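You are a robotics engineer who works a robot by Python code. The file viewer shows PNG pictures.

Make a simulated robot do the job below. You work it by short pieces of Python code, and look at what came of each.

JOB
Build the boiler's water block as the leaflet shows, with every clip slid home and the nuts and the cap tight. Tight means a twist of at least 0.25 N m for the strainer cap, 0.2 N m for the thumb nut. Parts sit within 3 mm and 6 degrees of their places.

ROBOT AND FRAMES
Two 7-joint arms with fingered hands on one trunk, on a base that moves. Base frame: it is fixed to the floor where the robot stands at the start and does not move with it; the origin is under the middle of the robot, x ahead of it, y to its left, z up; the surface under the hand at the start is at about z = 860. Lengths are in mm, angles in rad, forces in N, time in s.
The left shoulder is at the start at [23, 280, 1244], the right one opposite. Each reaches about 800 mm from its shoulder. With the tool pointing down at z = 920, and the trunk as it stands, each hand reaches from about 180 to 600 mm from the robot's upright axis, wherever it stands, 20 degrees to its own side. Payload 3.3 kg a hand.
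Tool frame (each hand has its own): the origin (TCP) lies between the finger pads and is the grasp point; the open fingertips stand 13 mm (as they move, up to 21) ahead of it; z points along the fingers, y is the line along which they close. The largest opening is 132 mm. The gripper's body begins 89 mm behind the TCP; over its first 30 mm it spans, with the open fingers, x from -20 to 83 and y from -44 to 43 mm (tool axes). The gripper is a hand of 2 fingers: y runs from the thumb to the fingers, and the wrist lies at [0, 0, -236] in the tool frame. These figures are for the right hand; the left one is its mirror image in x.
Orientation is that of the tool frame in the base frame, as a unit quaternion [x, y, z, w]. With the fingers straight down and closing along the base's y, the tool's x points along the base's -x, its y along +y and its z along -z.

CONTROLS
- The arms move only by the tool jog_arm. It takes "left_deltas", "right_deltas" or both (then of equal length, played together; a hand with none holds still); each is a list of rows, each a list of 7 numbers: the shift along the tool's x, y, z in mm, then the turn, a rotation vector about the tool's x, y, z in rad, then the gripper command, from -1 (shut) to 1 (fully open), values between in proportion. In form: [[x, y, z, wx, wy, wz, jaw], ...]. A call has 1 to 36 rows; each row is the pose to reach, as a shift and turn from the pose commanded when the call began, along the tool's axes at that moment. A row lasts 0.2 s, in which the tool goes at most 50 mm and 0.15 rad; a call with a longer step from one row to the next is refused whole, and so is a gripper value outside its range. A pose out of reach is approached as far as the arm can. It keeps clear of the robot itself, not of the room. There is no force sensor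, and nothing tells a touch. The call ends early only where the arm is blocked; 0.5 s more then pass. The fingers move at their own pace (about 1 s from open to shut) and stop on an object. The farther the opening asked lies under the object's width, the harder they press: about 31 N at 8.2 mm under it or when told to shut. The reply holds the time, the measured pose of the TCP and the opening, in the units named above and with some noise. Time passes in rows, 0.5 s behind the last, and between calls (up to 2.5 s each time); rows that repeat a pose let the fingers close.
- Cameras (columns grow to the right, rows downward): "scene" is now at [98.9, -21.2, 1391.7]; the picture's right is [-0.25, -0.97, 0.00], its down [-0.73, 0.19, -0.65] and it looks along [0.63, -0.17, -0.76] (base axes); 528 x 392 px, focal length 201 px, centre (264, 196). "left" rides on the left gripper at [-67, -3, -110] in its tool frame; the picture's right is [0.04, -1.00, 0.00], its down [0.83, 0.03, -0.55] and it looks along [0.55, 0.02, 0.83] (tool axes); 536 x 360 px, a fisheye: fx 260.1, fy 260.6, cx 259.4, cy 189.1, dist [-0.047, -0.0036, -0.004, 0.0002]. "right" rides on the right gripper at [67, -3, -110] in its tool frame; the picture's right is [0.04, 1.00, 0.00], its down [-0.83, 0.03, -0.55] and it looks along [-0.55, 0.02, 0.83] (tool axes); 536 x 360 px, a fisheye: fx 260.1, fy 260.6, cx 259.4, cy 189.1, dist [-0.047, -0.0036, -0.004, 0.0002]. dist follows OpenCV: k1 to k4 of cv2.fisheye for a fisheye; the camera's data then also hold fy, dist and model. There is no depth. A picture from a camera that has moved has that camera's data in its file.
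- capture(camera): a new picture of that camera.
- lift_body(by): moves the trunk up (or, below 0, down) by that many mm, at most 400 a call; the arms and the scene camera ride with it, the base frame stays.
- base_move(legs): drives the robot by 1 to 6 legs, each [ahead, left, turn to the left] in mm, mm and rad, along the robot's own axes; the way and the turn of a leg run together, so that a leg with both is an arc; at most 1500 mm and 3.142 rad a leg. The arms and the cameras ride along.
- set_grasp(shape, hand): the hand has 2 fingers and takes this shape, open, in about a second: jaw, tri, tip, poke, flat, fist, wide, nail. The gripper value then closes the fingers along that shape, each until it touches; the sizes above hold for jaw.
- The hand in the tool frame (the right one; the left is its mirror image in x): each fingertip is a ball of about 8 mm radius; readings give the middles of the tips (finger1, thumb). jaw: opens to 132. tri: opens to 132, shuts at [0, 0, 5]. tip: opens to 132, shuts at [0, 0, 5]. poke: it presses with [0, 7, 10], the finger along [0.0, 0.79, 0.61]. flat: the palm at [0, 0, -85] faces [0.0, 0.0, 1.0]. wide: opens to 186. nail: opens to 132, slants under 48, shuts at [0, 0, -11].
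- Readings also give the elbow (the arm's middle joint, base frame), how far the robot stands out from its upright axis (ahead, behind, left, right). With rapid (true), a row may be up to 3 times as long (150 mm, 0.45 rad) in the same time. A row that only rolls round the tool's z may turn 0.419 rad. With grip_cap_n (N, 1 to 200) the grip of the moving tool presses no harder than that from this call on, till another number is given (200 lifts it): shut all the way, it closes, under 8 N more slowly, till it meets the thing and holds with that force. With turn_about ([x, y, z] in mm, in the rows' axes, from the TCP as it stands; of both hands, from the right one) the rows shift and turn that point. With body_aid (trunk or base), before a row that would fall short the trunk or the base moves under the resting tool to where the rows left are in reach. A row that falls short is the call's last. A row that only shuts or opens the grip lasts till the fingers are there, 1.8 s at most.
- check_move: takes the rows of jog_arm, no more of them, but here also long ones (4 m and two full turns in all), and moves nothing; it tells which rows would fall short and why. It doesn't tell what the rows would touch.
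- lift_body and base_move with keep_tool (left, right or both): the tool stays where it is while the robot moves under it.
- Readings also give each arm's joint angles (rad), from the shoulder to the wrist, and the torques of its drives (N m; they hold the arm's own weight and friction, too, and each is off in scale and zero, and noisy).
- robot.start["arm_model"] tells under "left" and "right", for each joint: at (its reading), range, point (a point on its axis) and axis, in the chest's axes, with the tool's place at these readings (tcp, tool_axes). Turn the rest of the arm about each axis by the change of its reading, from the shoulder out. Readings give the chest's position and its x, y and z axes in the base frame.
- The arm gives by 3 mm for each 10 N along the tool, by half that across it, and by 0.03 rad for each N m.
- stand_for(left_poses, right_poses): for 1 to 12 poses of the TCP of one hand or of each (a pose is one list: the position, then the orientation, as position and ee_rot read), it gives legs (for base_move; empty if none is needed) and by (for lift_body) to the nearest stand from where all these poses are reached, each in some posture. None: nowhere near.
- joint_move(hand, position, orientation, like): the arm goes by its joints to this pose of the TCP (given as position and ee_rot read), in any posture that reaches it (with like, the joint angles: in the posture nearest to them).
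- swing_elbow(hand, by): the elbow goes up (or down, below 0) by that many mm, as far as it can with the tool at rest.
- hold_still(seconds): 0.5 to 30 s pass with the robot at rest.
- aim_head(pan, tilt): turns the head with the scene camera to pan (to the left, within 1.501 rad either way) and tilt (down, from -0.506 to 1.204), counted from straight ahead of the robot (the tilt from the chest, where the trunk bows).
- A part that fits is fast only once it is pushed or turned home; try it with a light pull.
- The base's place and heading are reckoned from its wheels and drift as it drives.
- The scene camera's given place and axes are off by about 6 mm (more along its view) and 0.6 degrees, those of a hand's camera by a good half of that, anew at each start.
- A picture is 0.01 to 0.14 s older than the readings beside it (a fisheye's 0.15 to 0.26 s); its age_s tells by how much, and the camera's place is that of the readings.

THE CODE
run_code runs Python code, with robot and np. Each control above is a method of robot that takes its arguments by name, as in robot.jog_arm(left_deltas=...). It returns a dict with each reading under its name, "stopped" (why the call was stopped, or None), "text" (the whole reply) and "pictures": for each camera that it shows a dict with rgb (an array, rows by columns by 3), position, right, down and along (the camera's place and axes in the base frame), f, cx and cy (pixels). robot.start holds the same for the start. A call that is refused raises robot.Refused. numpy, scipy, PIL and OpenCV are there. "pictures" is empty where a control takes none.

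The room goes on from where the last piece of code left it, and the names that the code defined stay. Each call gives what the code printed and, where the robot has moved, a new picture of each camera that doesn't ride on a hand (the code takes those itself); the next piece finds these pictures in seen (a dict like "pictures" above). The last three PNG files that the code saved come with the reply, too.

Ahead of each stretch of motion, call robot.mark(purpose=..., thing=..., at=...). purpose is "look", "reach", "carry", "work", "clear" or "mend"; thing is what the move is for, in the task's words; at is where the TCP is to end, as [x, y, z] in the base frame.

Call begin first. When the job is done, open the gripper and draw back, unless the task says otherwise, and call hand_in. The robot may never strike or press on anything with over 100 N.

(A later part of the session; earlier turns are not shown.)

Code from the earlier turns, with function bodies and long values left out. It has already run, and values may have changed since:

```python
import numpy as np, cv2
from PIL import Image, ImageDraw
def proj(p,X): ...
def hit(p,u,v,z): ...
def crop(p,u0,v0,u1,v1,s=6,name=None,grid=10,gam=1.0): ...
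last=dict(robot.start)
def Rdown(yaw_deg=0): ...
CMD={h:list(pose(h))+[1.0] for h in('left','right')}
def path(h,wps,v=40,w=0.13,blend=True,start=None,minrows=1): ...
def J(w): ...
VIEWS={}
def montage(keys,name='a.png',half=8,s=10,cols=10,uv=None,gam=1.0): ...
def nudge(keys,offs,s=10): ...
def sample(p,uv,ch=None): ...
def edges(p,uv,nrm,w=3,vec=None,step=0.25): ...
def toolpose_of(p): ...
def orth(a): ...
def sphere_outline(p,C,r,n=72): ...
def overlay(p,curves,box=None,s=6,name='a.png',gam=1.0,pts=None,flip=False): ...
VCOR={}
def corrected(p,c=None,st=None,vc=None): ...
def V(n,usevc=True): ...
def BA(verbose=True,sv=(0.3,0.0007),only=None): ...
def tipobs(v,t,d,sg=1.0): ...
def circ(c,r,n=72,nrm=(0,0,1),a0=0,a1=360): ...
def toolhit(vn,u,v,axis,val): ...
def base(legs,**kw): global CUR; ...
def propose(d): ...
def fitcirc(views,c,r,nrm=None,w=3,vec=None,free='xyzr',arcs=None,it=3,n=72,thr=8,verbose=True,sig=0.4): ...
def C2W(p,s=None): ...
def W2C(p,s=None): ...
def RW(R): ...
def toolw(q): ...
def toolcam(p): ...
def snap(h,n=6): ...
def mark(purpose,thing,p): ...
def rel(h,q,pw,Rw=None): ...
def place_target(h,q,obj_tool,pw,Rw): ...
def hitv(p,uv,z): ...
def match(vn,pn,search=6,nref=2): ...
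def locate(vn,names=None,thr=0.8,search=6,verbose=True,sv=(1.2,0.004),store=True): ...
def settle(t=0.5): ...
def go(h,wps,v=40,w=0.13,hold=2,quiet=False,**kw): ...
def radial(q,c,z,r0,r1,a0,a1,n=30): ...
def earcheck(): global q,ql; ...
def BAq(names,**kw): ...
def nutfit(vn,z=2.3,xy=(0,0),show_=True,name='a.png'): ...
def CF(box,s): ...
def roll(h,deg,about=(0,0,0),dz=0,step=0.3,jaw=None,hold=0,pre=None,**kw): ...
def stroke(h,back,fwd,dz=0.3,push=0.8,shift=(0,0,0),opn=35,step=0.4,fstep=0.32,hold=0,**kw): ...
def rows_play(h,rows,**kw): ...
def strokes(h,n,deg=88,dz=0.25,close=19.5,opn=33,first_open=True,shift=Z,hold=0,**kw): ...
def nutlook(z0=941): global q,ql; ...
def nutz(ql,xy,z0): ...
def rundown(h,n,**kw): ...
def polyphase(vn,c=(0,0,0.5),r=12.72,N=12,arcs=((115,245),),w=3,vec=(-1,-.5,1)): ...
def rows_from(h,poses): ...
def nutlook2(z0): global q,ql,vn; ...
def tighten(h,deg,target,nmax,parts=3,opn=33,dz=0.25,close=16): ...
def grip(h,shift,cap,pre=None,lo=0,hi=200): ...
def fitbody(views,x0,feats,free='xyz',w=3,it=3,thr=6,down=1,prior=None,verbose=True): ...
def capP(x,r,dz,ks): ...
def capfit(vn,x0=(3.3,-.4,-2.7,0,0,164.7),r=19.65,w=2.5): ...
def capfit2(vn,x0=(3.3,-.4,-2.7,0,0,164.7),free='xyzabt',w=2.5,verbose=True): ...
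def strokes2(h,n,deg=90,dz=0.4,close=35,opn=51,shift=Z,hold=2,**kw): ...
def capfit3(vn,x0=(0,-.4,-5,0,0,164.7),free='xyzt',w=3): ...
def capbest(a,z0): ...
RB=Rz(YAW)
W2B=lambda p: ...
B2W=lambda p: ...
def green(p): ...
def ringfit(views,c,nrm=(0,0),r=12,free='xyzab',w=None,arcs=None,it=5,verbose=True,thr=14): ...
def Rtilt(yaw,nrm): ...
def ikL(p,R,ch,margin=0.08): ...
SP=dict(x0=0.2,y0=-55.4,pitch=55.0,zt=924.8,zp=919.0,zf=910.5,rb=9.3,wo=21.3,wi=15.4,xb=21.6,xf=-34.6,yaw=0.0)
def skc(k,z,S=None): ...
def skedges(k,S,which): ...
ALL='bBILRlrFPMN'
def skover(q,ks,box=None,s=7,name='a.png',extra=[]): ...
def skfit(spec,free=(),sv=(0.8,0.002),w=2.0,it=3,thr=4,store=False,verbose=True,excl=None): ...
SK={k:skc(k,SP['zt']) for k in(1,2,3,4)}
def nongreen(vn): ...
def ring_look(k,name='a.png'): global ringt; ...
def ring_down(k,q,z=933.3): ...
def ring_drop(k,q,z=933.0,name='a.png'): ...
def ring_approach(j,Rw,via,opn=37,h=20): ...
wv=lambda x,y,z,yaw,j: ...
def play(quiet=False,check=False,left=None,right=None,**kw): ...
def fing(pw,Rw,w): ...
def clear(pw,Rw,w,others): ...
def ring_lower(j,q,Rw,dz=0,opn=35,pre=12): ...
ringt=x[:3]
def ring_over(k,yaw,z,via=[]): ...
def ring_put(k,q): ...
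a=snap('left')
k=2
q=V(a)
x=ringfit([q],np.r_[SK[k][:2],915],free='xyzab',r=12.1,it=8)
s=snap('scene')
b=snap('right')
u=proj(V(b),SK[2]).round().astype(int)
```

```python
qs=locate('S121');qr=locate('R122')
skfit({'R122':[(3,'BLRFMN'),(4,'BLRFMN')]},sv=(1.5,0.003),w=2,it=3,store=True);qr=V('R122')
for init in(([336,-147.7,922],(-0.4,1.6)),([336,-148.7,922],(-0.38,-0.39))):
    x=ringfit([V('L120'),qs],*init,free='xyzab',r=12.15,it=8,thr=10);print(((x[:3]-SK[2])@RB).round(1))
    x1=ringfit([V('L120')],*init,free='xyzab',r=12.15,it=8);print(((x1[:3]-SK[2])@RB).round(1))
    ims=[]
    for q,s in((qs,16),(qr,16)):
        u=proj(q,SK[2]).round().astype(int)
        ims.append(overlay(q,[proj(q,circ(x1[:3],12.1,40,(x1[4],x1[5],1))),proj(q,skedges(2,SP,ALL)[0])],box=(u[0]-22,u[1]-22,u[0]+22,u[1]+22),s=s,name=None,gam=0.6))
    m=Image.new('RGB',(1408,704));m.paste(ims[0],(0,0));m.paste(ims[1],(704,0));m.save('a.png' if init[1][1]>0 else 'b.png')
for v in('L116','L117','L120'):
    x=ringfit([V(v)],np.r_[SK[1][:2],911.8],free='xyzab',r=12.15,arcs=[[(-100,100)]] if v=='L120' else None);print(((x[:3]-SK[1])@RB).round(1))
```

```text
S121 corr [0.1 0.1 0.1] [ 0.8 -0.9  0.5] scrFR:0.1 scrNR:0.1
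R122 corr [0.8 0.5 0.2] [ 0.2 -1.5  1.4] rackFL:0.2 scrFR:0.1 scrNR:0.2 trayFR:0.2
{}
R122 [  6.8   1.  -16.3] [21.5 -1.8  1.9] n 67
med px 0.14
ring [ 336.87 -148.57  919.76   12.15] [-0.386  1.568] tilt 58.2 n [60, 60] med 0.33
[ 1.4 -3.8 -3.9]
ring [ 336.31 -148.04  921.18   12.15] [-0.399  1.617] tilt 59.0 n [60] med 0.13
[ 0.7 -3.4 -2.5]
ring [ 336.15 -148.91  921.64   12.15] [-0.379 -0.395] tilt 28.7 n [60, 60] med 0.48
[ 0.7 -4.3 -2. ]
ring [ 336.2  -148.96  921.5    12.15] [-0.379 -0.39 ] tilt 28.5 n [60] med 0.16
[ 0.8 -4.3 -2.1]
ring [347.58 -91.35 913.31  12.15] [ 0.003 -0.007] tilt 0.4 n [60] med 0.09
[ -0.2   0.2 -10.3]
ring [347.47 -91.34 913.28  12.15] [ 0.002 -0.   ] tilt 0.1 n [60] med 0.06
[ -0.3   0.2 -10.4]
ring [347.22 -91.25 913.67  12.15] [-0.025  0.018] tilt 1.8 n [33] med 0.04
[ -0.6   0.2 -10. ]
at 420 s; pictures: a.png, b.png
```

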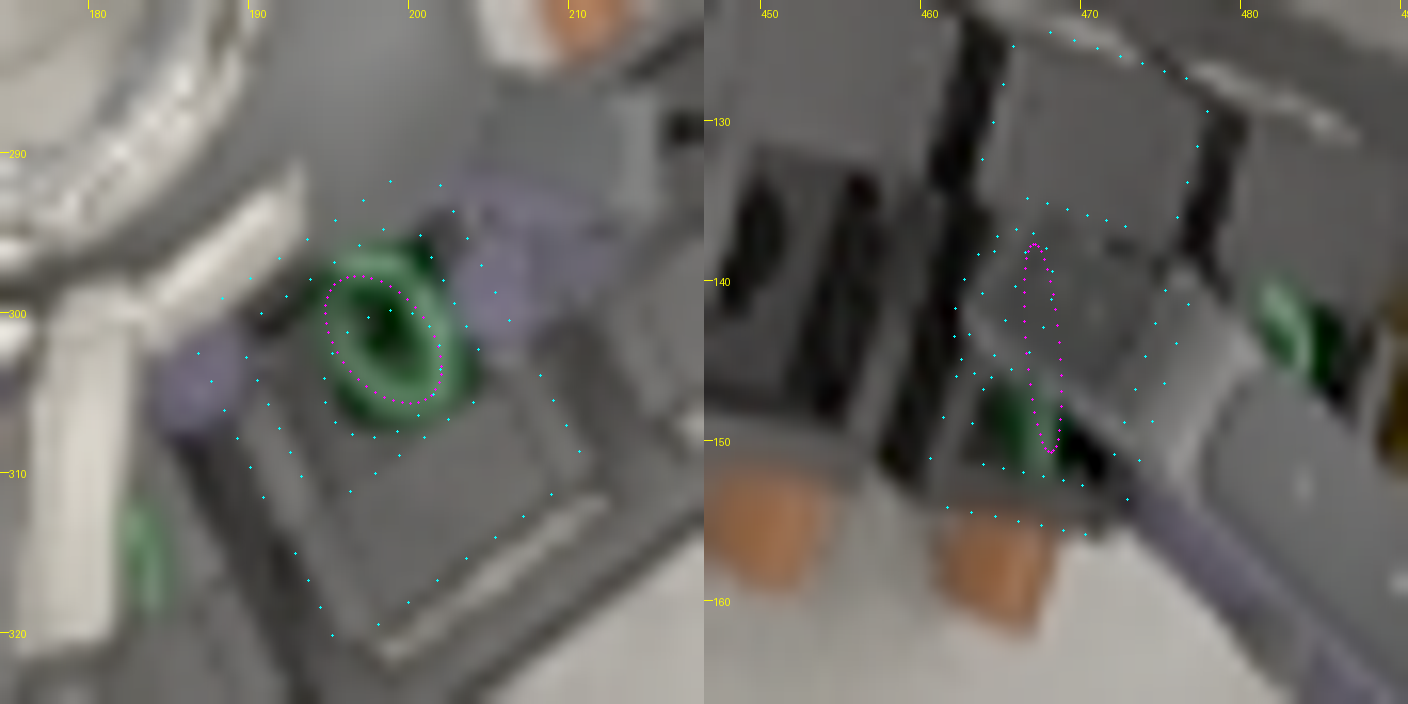

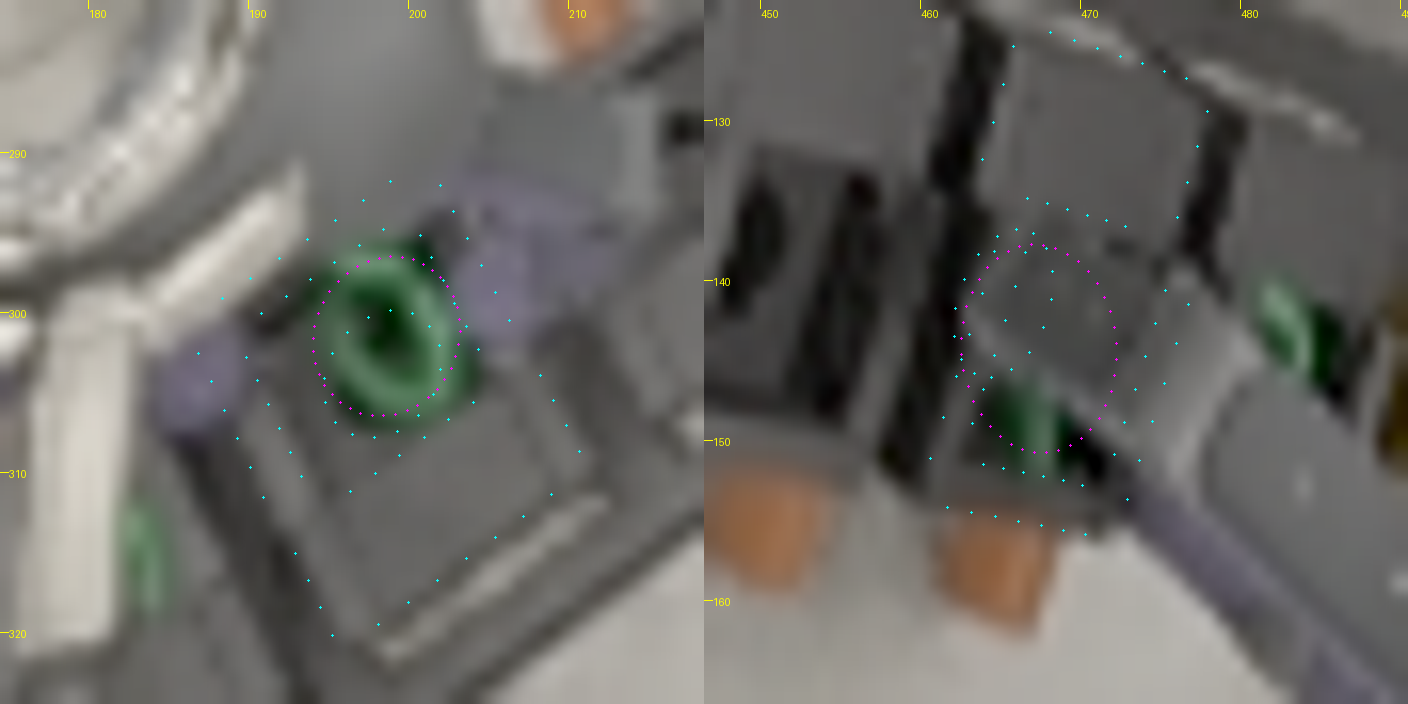

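```python
xr=np.array([336.8,-148.5,920.0,12.15,-0.39,1.59])
def ringtop(x):
    n=np.array([x[4],x[5],1.]);n/=np.linalg.norm(n);u=np.array([0,0,1.])-n*n[2];u/=np.linalg.norm(u);return x[:3]+u*x[3],x[:3]-u*x[3],np.degrees(np.arctan2(n[1],n[0]))
top,bot,az=ringtop(xr);print(top,bot,az)
q=V('L120');p,R=rel('left',q,[top[0],top[1],941.5],Rdown(az+90))
mark('mend','green O-ring',p-[0,0,4])
p0,R0,_=CMD['left']
wps=[(p0+[0,0,5],None,J(34)),(p,R,J(30))]
play(left=path('left',wps),check=True)
go('left',wps,v=10,hold=3)
a=snap('left');q=locate(a,verbose=False);k=2
skfit({a:[(j,ALL) for j in(k-1,k,k+1) if 1<=j<=4]},sv=(1.5,0.003),w=3,it=4,store=True,excl=nongreen(a));q=V(a)
xr=ringfit([V('L120'),q],xr[:3],xr[4:],free='xyzab',r=12.15,it=6);top,bot,az=ringtop(xr);print(((top-SK[2])@RB).round(1),((bot-SK[2])@RB).round(1),az)
tp,tR=toolw(q);print('top in tool',tR.T@(top-tp),tp)
skover(q,[1,2,3],box=(170,80,350,220),s=7,extra=[proj(q,circ(xr[:3],12.1,40,(xr[4],xr[5],1)))]);
```

```text
[ 338.309 -154.651  930.369] [ 335.291 -142.349  909.631] 103.78159723565363
every row is in reach
left fingertips at the last pose, as now bent (base frame): [[345.0, -180.0, 936.0], [333.0, -132.0, 935.0]]
t=422.2 stopped=None
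 left p=[ 338.9 -156.8  940.7] err=[-0.2 -0.   2.3] rot_err=[0.002 0.003 0.002] w=29.9 q=[ 1.45  0.11 -1.95  1.87 -1.23 -0.23  2.59]
pic-reading [ 0.2 -1.  -1.9]
L123
too few {'scrFR': array([ 80.866, 141.403])}
{}
L123 [ 1.5  2.  -0.1] [-1.8  0.7  3. ] n 139
med px 0.28
ring [ 336.75 -148.43  920.17   12.15] [-0.402  1.589] tilt 58.6 n [60, 60] med 0.13
[ 4.  -9.3  6.9] [ -1.6   2.  -13.8] 104.20141098409488
top in tool [-1.038  0.744  8.989] [ 339.126 -153.627  939.534]
at 422 s; pictures: scene, a.png
```

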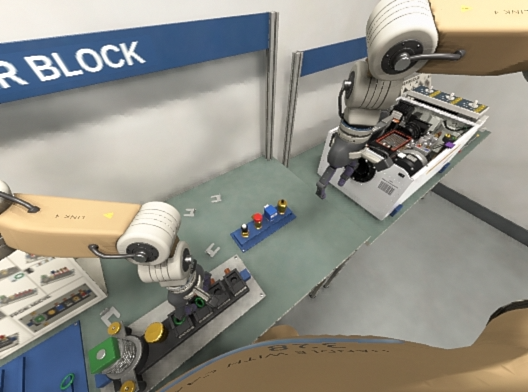

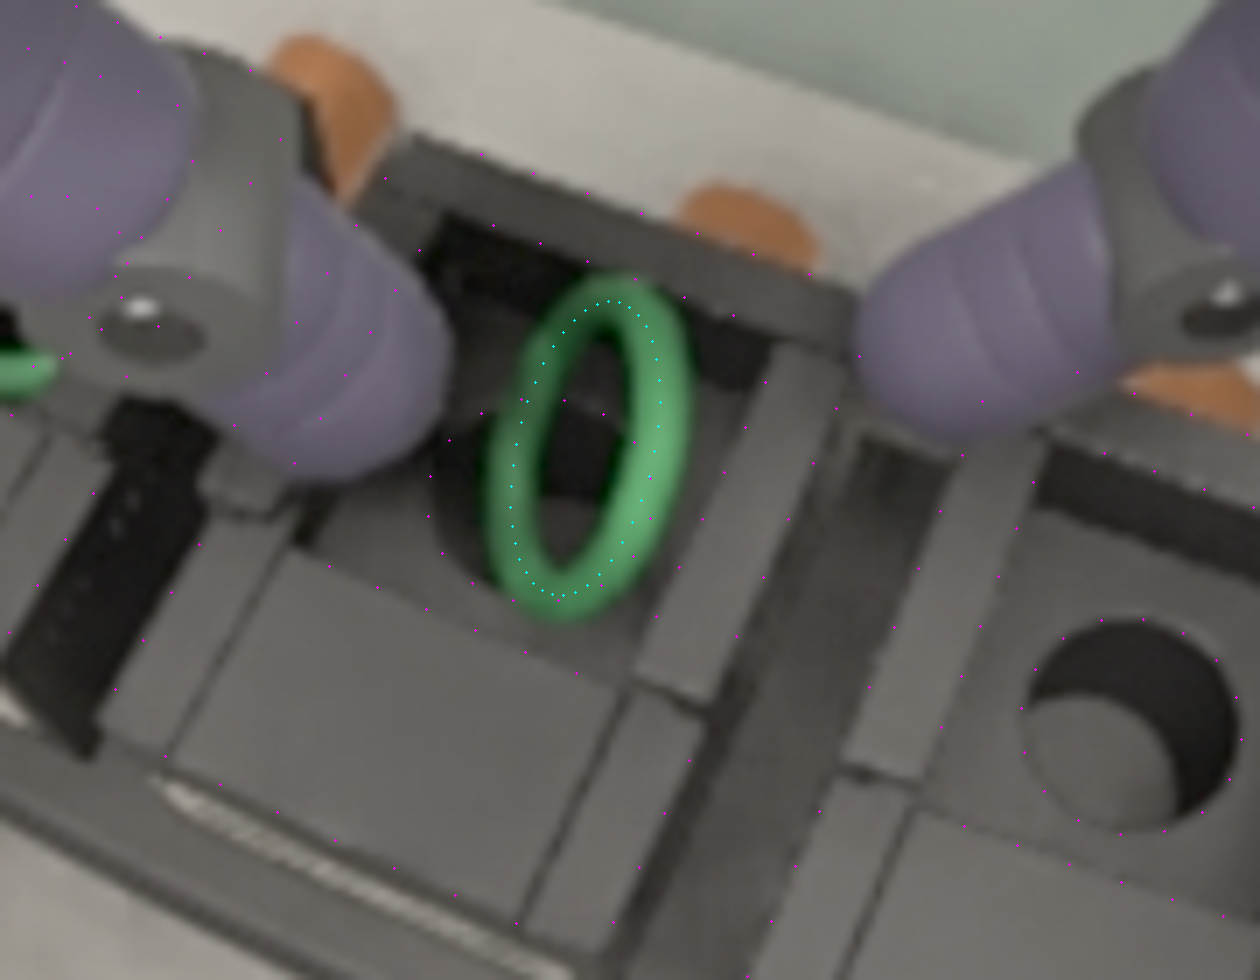

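```python
p1=CMD['left'][0]+CMD['left'][1]@np.array([-1.0,0.9,2.5]);R1=CMD['left'][1]
play(left=[[p1,R1,J(24)],[p1,R1,J(14)],[p1,R1,-1],[p1,R1,-1]],grip_cap_n=2)
print(last['left_fingertips'])
def look2(k,x0,name='a.png',arcs=None):
    a=snap('left');q=locate(a,verbose=False)
    skfit({a:[(j,ALL) for j in(k-1,k,k+1) if 1<=j<=4]},sv=(1.5,0.003),w=3,it=4,store=True,excl=nongreen(a),verbose=False);q=V(a)
    x=ringfit([q],x0[:3],x0[4:],free='xyzab',r=12.15,it=6,arcs=arcs);top,bot,az=ringtop(x);tp,tR=toolw(q)
    print('centre',((x[:3]-SK[k])@RB).round(1),'top',((top-SK[k])@RB).round(1),'bot',((bot-SK[k])@RB).round(1),'az',round(az,1),'top in tool',(tR.T@(top-tp)).round(1),'tcp',((tp-SK[k])@RB).round(1))
    skover(q,[k],box=(170,80,350,220),s=7,extra=[proj(q,circ(x[:3],12.1,40,(x[4],x[5],1)))],name=name);return q,x
q,x=look2(2,xr)
```

```text
t=428.7 stopped=None
 left p=[ 338.7 -157.1  938.4] err=[0.3 0.8 2.5] rot_err=[0.    0.001 0.002] w=19.4 q=[ 1.44  0.1  -1.96  1.86 -1.23 -0.24  2.58]
[[-0.1, 15.9, 4.3], [0.2, -16.2, 4.0]]
pic-reading [ 0.4 -1.3 -1.3]
L124
too few {'scrFR': array([ 81.001, 144.022])}
ring [ 336.27 -148.51  921.63   12.15] [-0.39   1.576] tilt 58.4 n [47] med 0.21
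centre [ 0.8 -3.8 -2. ] top [ 3.6 -9.6  8.3] bot [ -2.    1.9 -12.4] az 103.9 top in tool [-0.5 -0.6  5.1] tcp [ 4.3 -9.9 13.4]
at 432 s; pictures: scene, a.png
```

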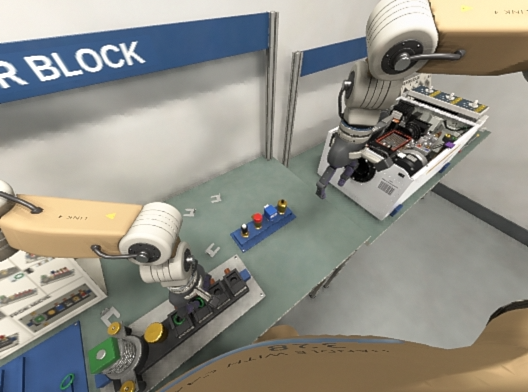

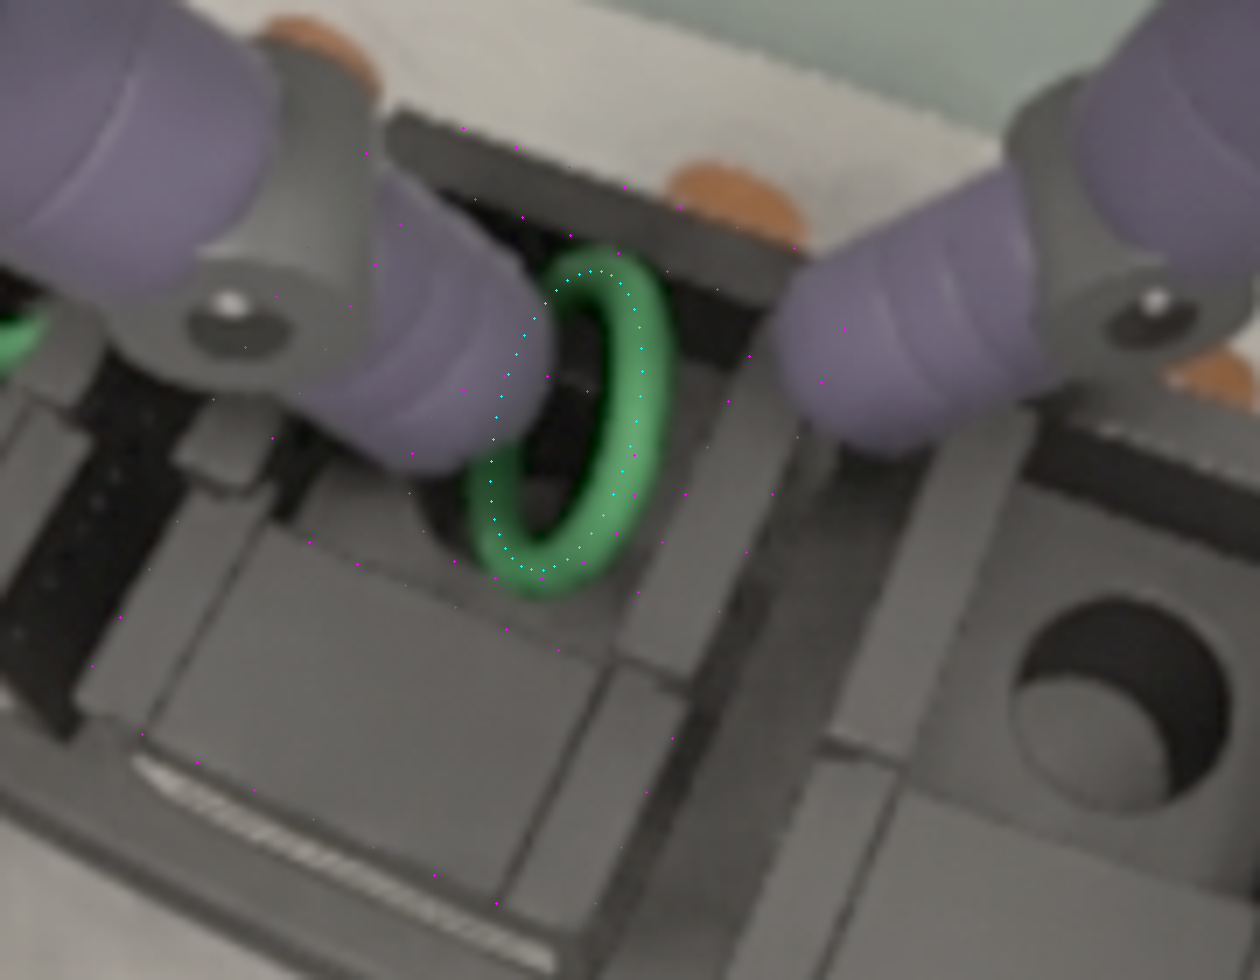

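```python
p1,R1,_=CMD['left']
play(left=[[p1,R1,-1]]*2,grip_cap_n=5)
print(last['left_fingertips'])
q,x=look2(2,xr)
```

```text
t=434.8 stopped=None
 left p=[ 339.  -158.5  936.4] err=[ 0.6 -0.6  0.5] rot_err=[0.    0.001 0.002] w=18.4 q=[ 1.44  0.1  -1.96  1.86 -1.22 -0.24  2.58]
[[0.3, 16.1, 5.2], [-0.3, -12.6, 3.3]]
pic-reading [ 0.1 -0.7  1. ]
L125
ring [ 336.03 -148.79  922.17   12.15] [-0.366  1.543] tilt 57.8 n [43] med 0.07
centre [ 0.6 -4.2 -1.5] top [  3.4 -10.    8.8] bot [ -2.2   1.7 -11.8] az 103.3 top in tool [-0.8 -1.   4.2] tcp [  4.6 -10.5  13. ]
at 438 s; pictures: scene, a.png
```

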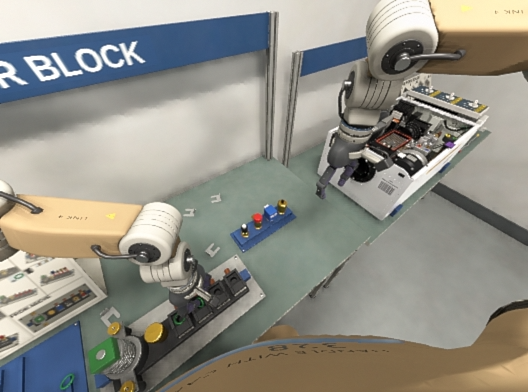

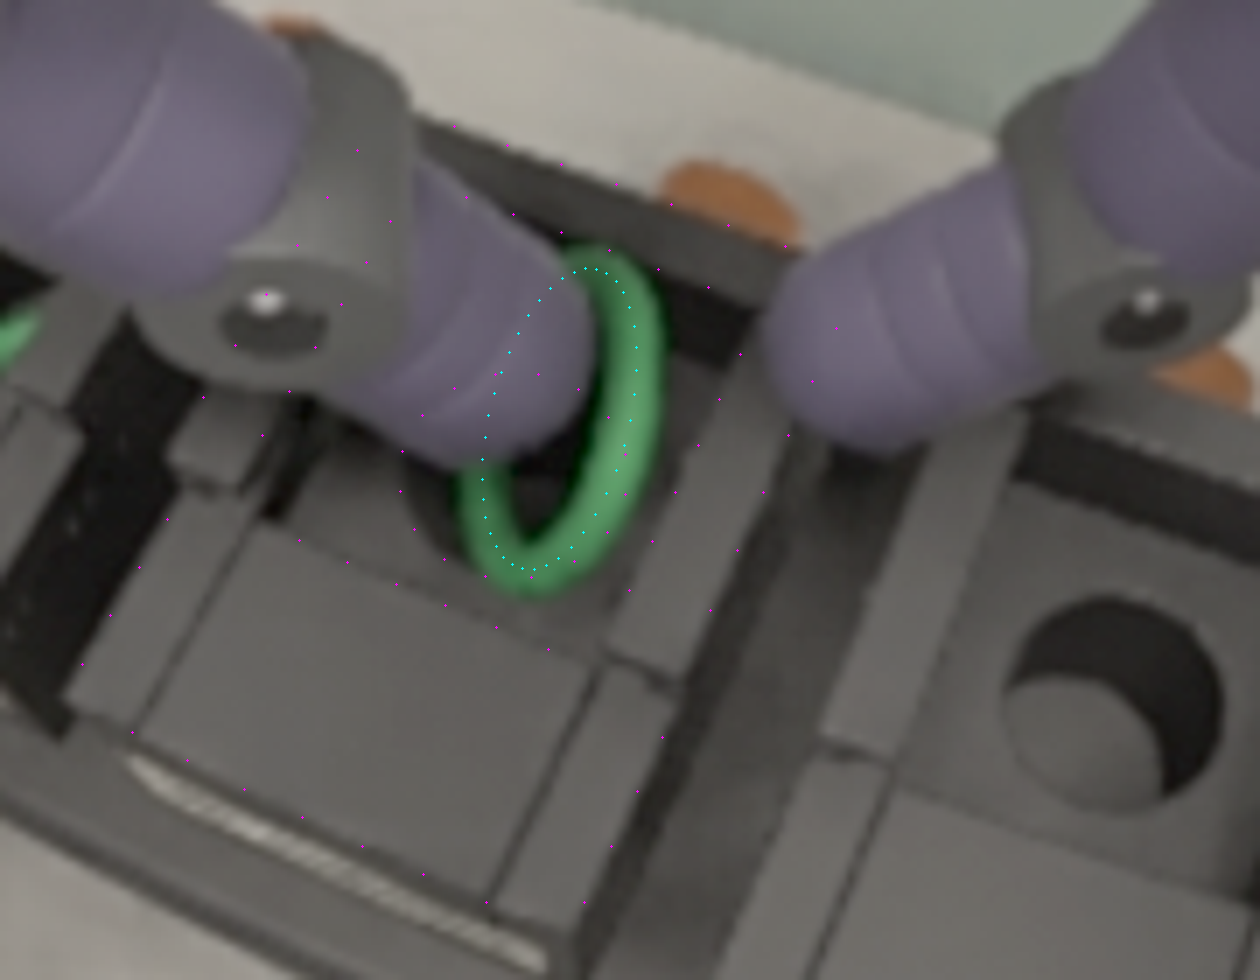

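```python
p1,R1,_=CMD['left'];p2=p1+R1@np.array([-0.6,-0.8,-2.6])
play(left=[[p1,R1,J(20)],[p2,R1,J(20)],[p2,R1,J(20)],[p2,R1,-1],[p2,R1,-1]],grip_cap_n=3)
print(last['left_fingertips'])
q,x=look2(2,xr)
```

```text
t=443.6 stopped=None
 left p=[ 337.9 -156.9  939.4] err=[0.3 0.3 0.9] rot_err=[0.002 0.003 0.002] w=0.1 q=[ 1.45  0.1  -1.95  1.87 -1.23 -0.24  2.59]
[[0.1, 8.9, 5.1], [0.1, -3.3, 2.9]]
pic-reading [-0.2 -0.2 -0.5]
L126
ring [ 328.7  -151.25  940.21   12.15] [-0.157  1.07 ] tilt 47.3 n [28] med 0.09
centre [-6.  -8.1 16.6] top [ -3.2 -15.8  25.5] bot [-8.9 -0.4  7.6] az 98.4 top in tool [-8.7  2.7 -9.6] tcp [ 3.5 -9.5 16. ]
at 444 s; pictures: scene, a.png
```

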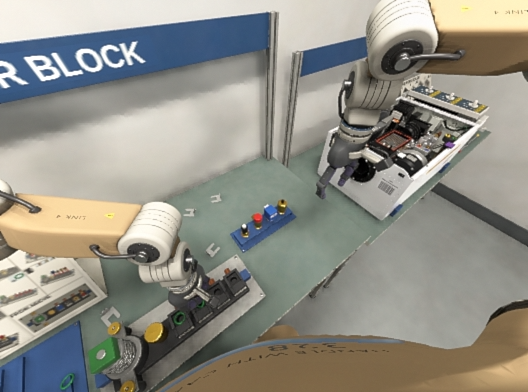

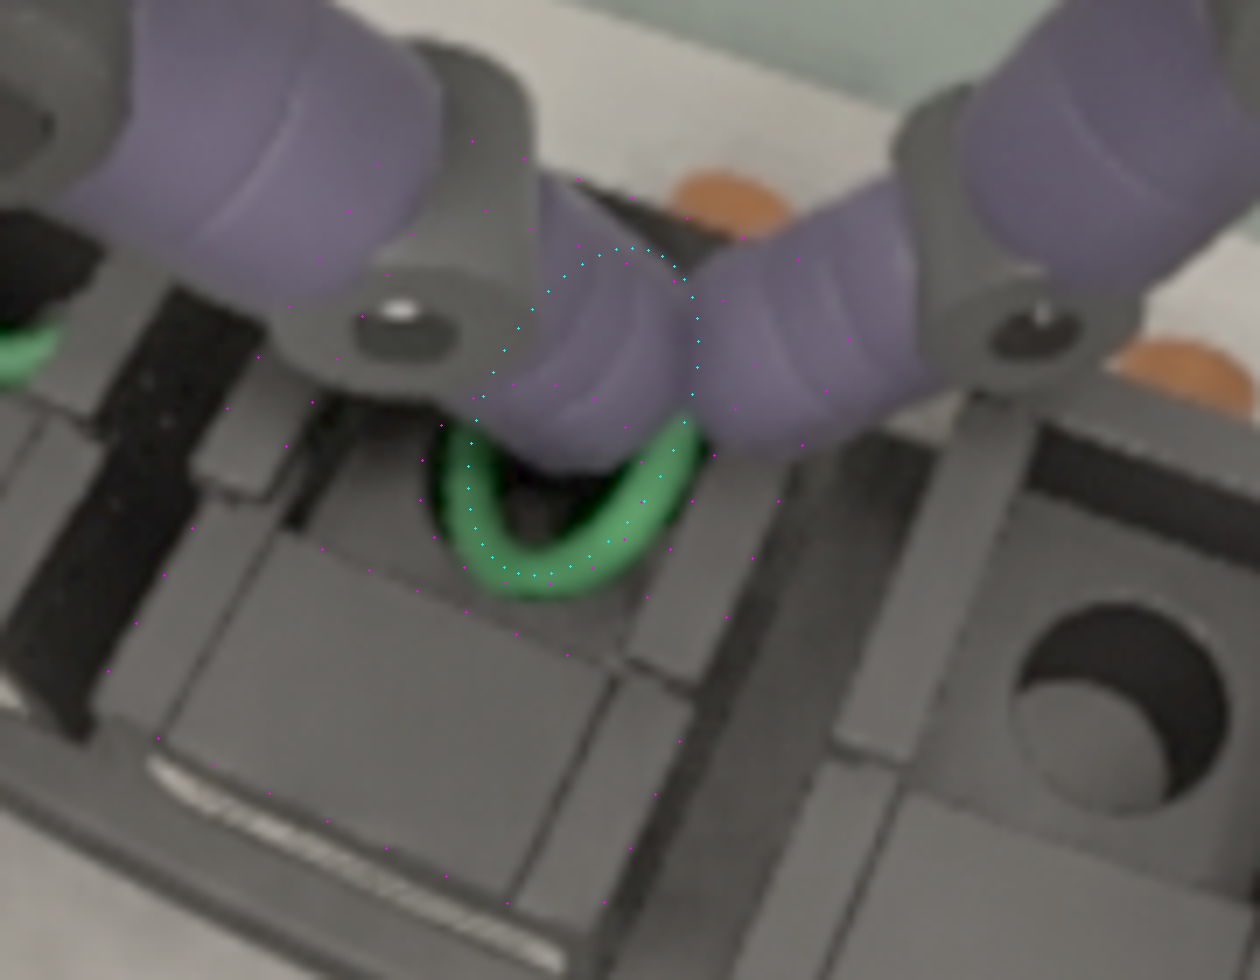

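```python
q=V('L126')
s=snap('scene');qs=locate(s)
for z in(916,918,920,922):
    c=hit(q,*proj(q,x[:3]),z)
    xx=ringfit([q],c,x[4:],free='xyab',r=12.15,it=6);top,bot,az=ringtop(xx)
    print('centre',((xx[:3]-SK[2])@RB).round(1),'top',((top-SK[2])@RB).round(1),'bot',((bot-SK[2])@RB).round(1),'az',round(az,1))
u=proj(qs,SK[2]).round().astype(int);crop(qs,u[0]-30,u[1]-25,u[0]+30,u[1]+25,s=14,grid=0,gam=0.6).save('b.png')
crop(q,210,110,310,190,s=12,grid=0,gam=0.6).rotate(180).save('a.png')
```

```text
S127
S127 corr [0.  0.1 0.2] [ 1.5 -1.4 -0.6] scrFR:0.1 scrNR:0.2 trayFR:0.1
ring [ 338.13 -147.88  916.     12.15] [-0.116  0.858] tilt 40.9 n [31] med 0.1
centre [ 2.5 -2.8 -7.6] top [  5.6 -11.5   0.3] bot [ -0.7   5.8 -15.6] az 97.7
ring [ 337.35 -148.16  918.     12.15] [-0.118  0.873] tilt 41.4 n [31] med 0.1
centre [ 1.8 -3.3 -5.6] top [  4.9 -11.8   2.4] bot [ -1.3   5.3 -13.7] az 97.7
ring [ 336.58 -148.46  920.     12.15] [-0.119  0.887] tilt 41.8 n [31] med 0.1
centre [ 1.1 -3.7 -3.6] top [  4.1 -12.2   4.5] bot [ -2.    4.8 -11.8] az 97.6
ring [ 335.8  -148.74  922.     12.15] [-0.12   0.902] tilt 42.3 n [31] med 0.09
centre [ 0.4 -4.2 -1.6] top [  3.4 -12.6   6.5] bot [-2.7  4.3 -9.8] az 97.6
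at 444 s; pictures: b.png, a.png
```

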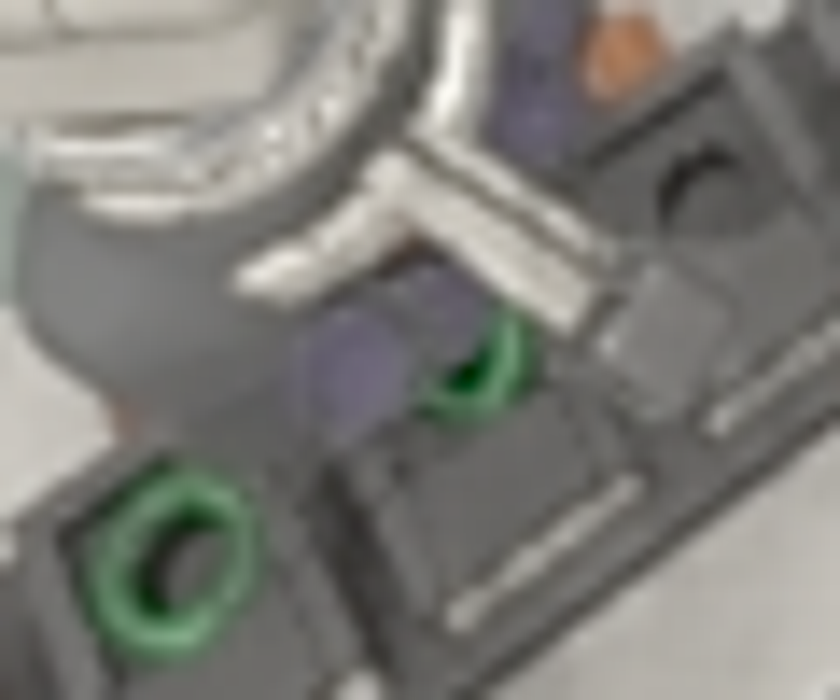

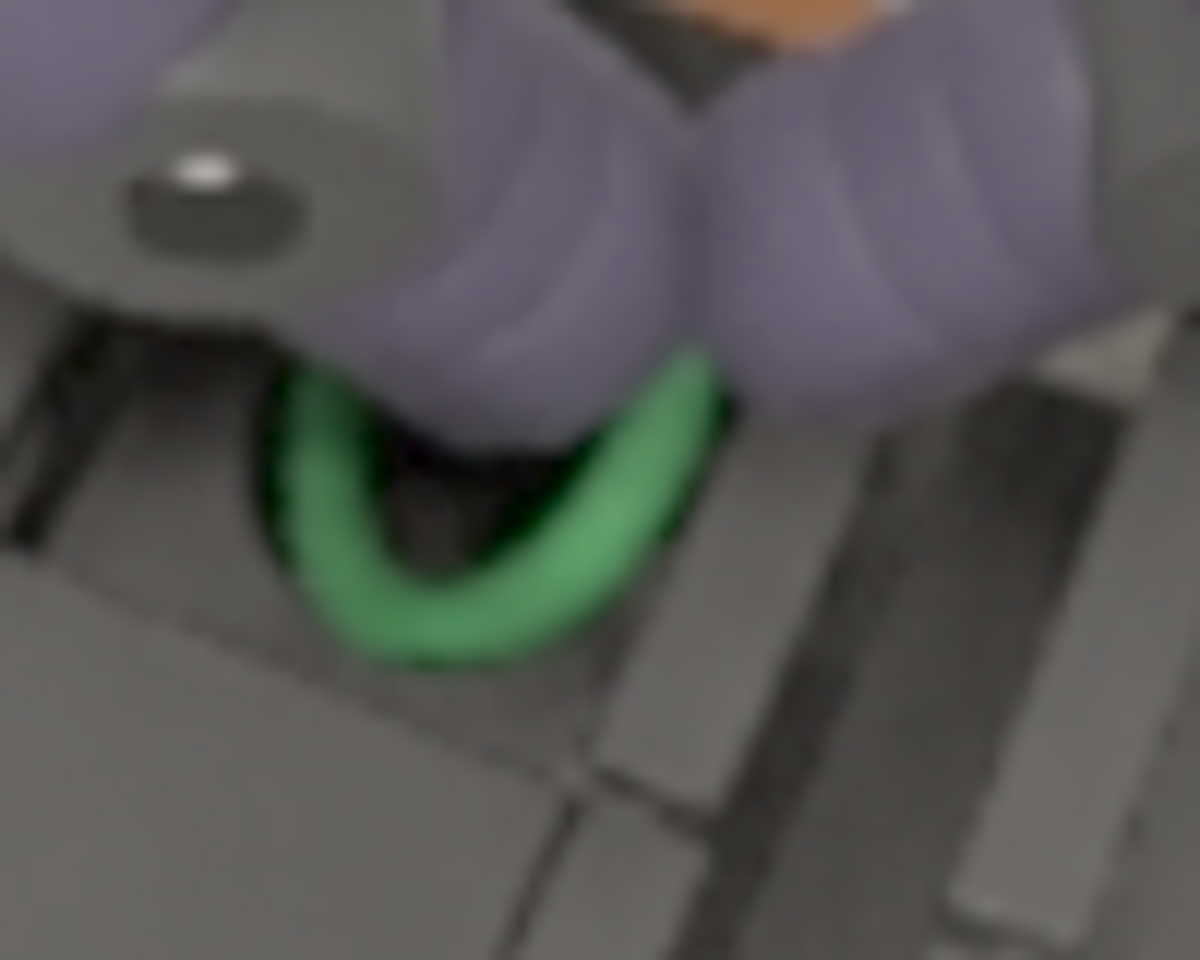

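```python
p1,R1,_=CMD['left'];d=RW(np.eye(3))@RB@np.array([-0.7,2.0,-2.2])
play(left=[[p1+d*f,R1,-1] for f in(0.25,0.5,0.75,1,1)],grip_cap_n=15)
print(last['left_fingertips'],last['left_joint torques'])
def look3(k,x0,zs=(916,918,920)):
    a=snap('left');q=locate(a,verbose=False)
    skfit({a:[(j,ALL) for j in(k-1,k,k+1) if 1<=j<=4]},sv=(1.5,0.003),w=3,it=4,store=True,excl=nongreen(a),verbose=False);q=V(a)
    tp,tR=toolw(q);print('tcp',((tp-SK[k])@RB).round(1),'tips',[((tp+tR@t-SK[k])@RB).round(1) for t in last['left_fingertips']])
    for z in zs:
        c=hit(q,*proj(q,x0[:3]),z)
        xx=ringfit([q],c,x0[4:],free='xyab',r=12.15,it=6);top,bot,az=ringtop(xx)
        print('centre',((xx[:3]-SK[k])@RB).round(1),'top',((top-SK[k])@RB).round(1),'bot',((bot-SK[k])@RB).round(1),'az',round(az,1))
    skover(q,[k],box=(190,90,330,210),s=8,extra=[proj(q,circ(xx[:3],12.1,40,(xx[4],xx[5],1)))]);return q,xx
q,x=look3(2,np.array([337,-146.5,918,12.15,-0.12,0.8]))
```

```text
t=444.7 stopped=None
 left p=[ 337.9 -156.5  939. ] err=[ 0.5 -1.4  2.7] rot_err=[-0.002  0.002  0.002] w=0.1 q=[ 1.45  0.11 -1.95  1.88 -1.23 -0.24  2.59]
[[-0.5, 9.0, 4.8], [0.1, -2.3, 3.9]] [9.4, -0.11, 3.89, 2.48, -0.59, 0.56, 0.06]
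pic-reading [-0.2 -0.9  0.6]
L128
tcp [ 4.2 -9.  14.8] tips [array([  7.7, -17.4,   9.9]), array([ 3.3, -6.9, 10.9])]
ring [ 338.92 -148.07  916.     12.15] [-0.134  0.785] tilt 38.5 n [31] med 0.06
centre [ 3.3 -2.8 -7.6] top [  6.8 -11.7  -0.1] bot [ -0.3   6.  -15.2] az 99.7
ring [ 338.13 -148.35  918.     12.15] [-0.133  0.8  ] tilt 39.0 n [31] med 0.07
centre [ 2.6 -3.3 -5.6] top [  6.  -12.1   2. ] bot [ -0.9   5.5 -13.3] az 99.5
ring [ 337.35 -148.58  920.     12.15] [-0.144  0.82 ] tilt 39.8 n [30] med 0.09
centre [ 1.8 -3.7 -3.6] top [  5.4 -12.3   4.1] bot [ -1.7   5.  -11.4] az 99.9
at 445 s; pictures: scene, a.png
```

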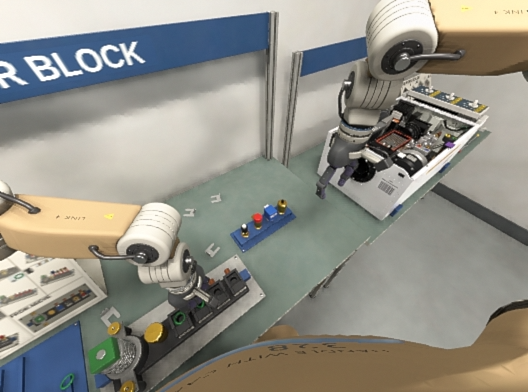

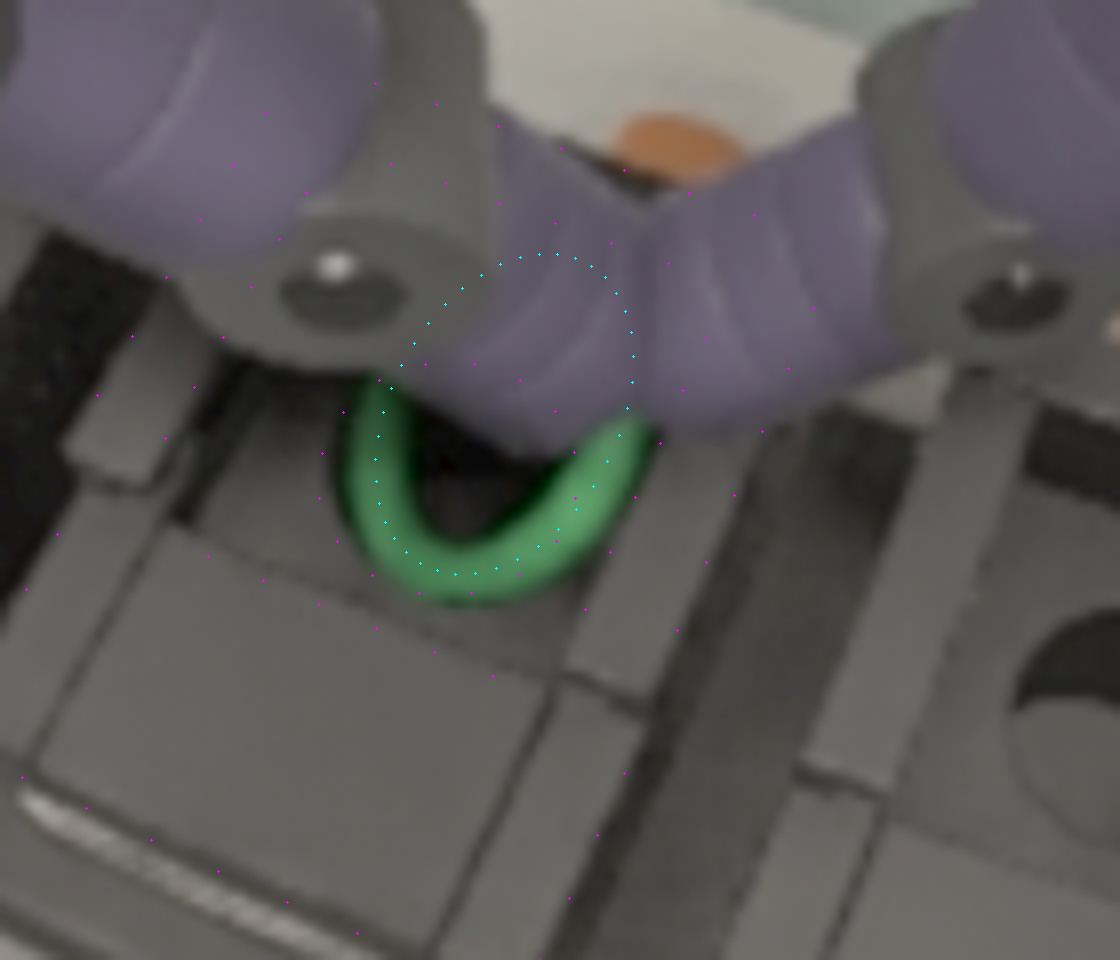

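```python
p1,R1,_=CMD['left'];d=RW(np.eye(3))@RB@np.array([-1.5,3.7,0.0])
play(left=[[p1+d*f,R1,-1] for f in(0.25,0.5,0.75,1,1)])
print(last['left_fingertips'],last['left_joint torques'])
q,x=look3(2,x,zs=(916,918))
```

```text
t=445.9 stopped=None
 left p=[ 336.8 -154.4  940.5] err=[ 0.1 -3.2  4.2] rot_err=[-0.003 -0.002 -0.   ] w=0.1 q=[ 1.45  0.12 -1.95  1.9  -1.23 -0.25  2.6 ]
[[-0.2, 8.9, 4.7], [0.5, -0.6, 2.9]] [8.29, 0.06, 2.78, 2.83, -0.79, 1.12, 0.1]
pic-reading [-0.3  0.3  0.3]
L129
tcp [ 2.4 -6.7 15.9] tips [array([  6.1, -14.8,  11.2]), array([ 2.6, -6. , 13. ])]
ring [ 339.12 -147.52  916.     12.15] [-0.066  1.001] tilt 45.1 n [30] med 0.07
centre [ 3.4 -2.3 -7.6] top [  5.7 -10.5   1. ] bot [  1.    6.  -16.3] az 93.8
ring [ 338.31 -147.77  918.     12.15] [-0.065  1.015] tilt 45.5 n [30] med 0.07
centre [ 2.6 -2.7 -5.6] top [  4.9 -10.9   3. ] bot [  0.3   5.5 -14.3] az 93.7
at 446 s; pictures: scene, a.png
```

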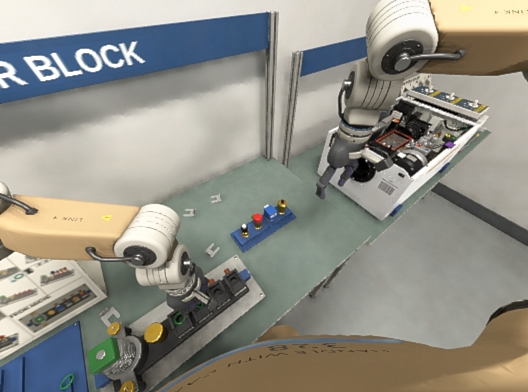

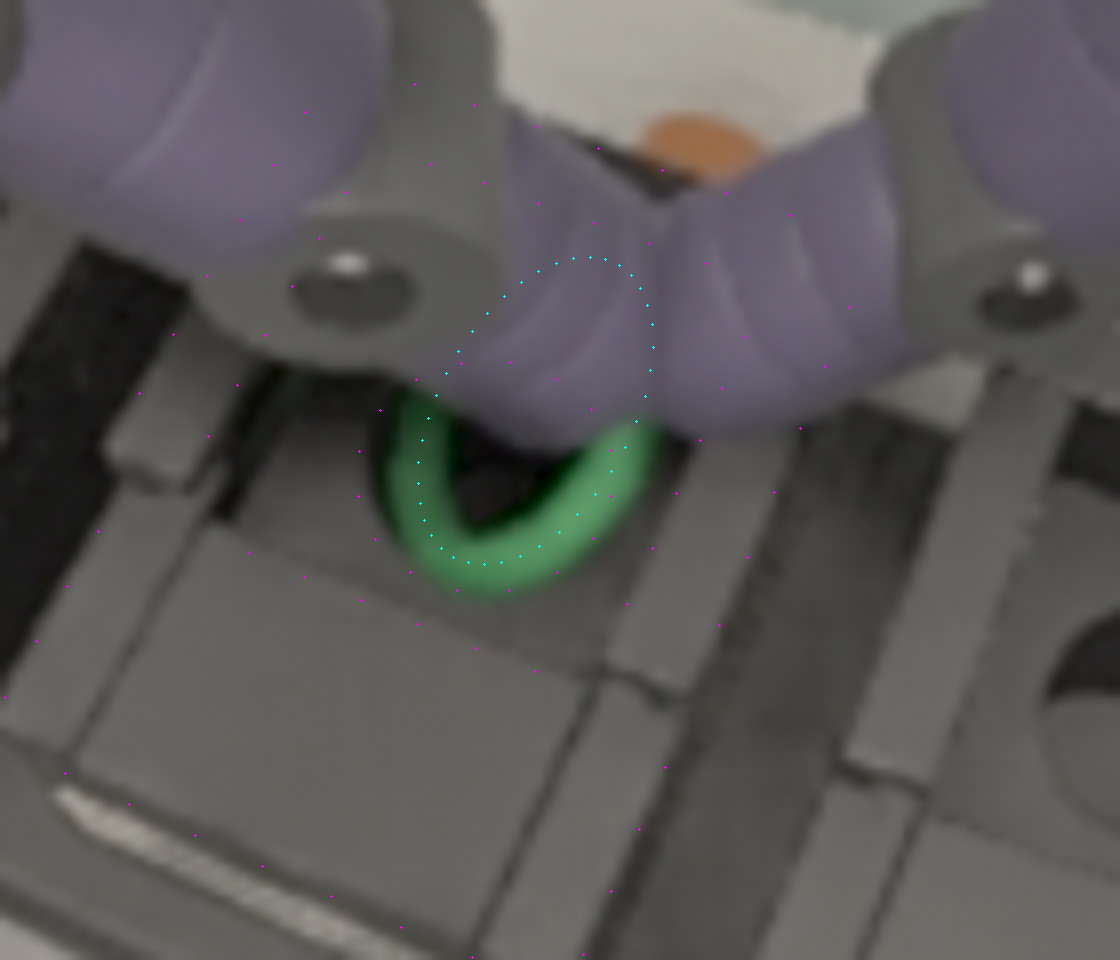

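```python
p1,R1,_=CMD['left'];Bc=RW(np.eye(3))@RB
seq=[[p1+Bc@np.array(d),R1,-1] for d in([-0.2,0.6,1.5],[-0.5,1.6,3.0],[-0.8,2.8,4.2],[-1.1,4.0,5.0],[-1.2,4.6,5.3],[-1.2,4.6,5.3])]
play(left=seq)
print(last['left_fingertips'],last['left_joint torques'])
q,x=look3(2,np.array([336.6,-146,920,12.15,-0.2,2.2]),zs=(919,921))
```

```text
t=447.2 stopped=None
 left p=[ 336.5 -147.1  945.1] err=[ 0.  -0.7  3.5] rot_err=[-0.002  0.    -0.   ] w=0.1 q=[ 1.45  0.13 -1.95  1.93 -1.24 -0.25  2.62]
[[-0.4, 8.8, 3.7], [0.4, -1.7, 4.5]] [9.55, -0.26, 4.23, 2.12, -0.45, 0.52, 0.02]
pic-reading [ 1.5 -0.7 -1.9]
L130
tcp [ 0.3 -0.1 19.8] tips [array([ 3.8, -8.2, 16.1]), array([-0.1,  1.6, 15.3])]
ring [ 346.   -149.95  919.     12.15] [1.052 7.981] tilt 82.9 n [20] med 0.08
centre [10.6 -3.2 -4.6] top [10.7 -4.7  7.4] bot [ 10.5  -1.7 -16.7] az 82.5
ring [ 346.64 -150.66  921.     12.15] [1.155 7.177] tilt 82.2 n [26] med 0.15
centre [11.4 -3.8 -2.6] top [11.5 -5.4  9.4] bot [ 11.3  -2.1 -14.7] az 80.9
at 447 s; pictures: scene, a.png
```

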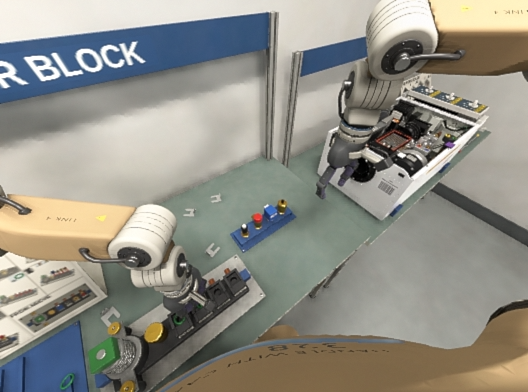

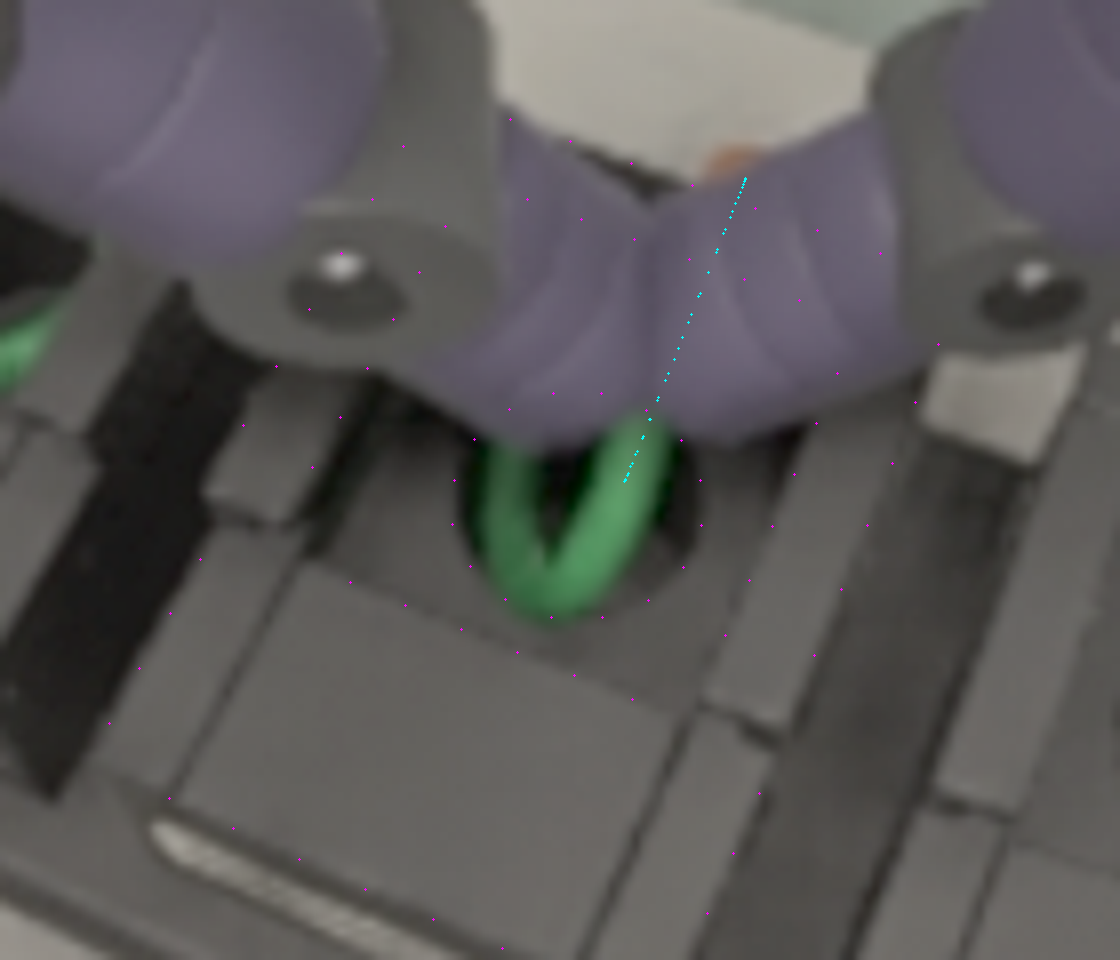

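```python
p1,R1,_=CMD['left']
seq=[[p1+Bc@np.array(d),R1,j] for d,j in(([0.5,-1.2,1.0],-1),([1.0,-2.4,1.0],J(9)),([1.1,-2.4,-1.5],J(9)),([1.1,-2.4,-4],J(9)),([1.1,-2.4,-5.6],J(9)),([1.1,-2.4,-5.6],J(9)),([1.1,-2.4,-5.6],J(9)))]
play(left=seq)
print(last['left_fingertips'],last['left_joint torques'])
q,x=look3(2,np.array([336.5,-145.5,920,12.15,-0.3,2.2]),zs=(919,921))
```

```text
t=448.7 stopped=None
 left p=[ 335.8 -149.7  940.5] err=[-1.3 -0.7  4.5] rot_err=[-0.002  0.    -0.   ] w=10.7 q=[ 1.44  0.12 -1.95  1.91 -1.24 -0.26  2.6 ]
[[0.7, 13.2, 4.6], [0.4, -13.0, 5.2]] [9.8, -0.23, 3.6, 1.66, -0.42, 0.24, 0.09]
pic-reading [-0.2 -0.8 -0.8]
L131
tcp [ 0.3 -2.4 15.7] tips [array([  6.8, -13.9,  11. ]), array([-5. ,  9.4, 10.5])]
ring [ 337.55 -146.21  919.     12.15] [-0.27   1.335] tilt 53.7 n [54] med 0.29
centre [ 1.5 -1.3 -4.6] top [ 4.4 -7.9  5.1] bot [ -1.3   5.3 -14.4] az 101.4
ring [ 336.66 -146.45  921.     12.15] [-0.254  1.357] tilt 54.1 n [53] med 0.21
centre [ 0.7 -1.7 -2.6] top [ 3.5 -8.3  7.2] bot [ -2.    4.8 -12.5] az 100.6
at 449 s; pictures: scene, a.png
```

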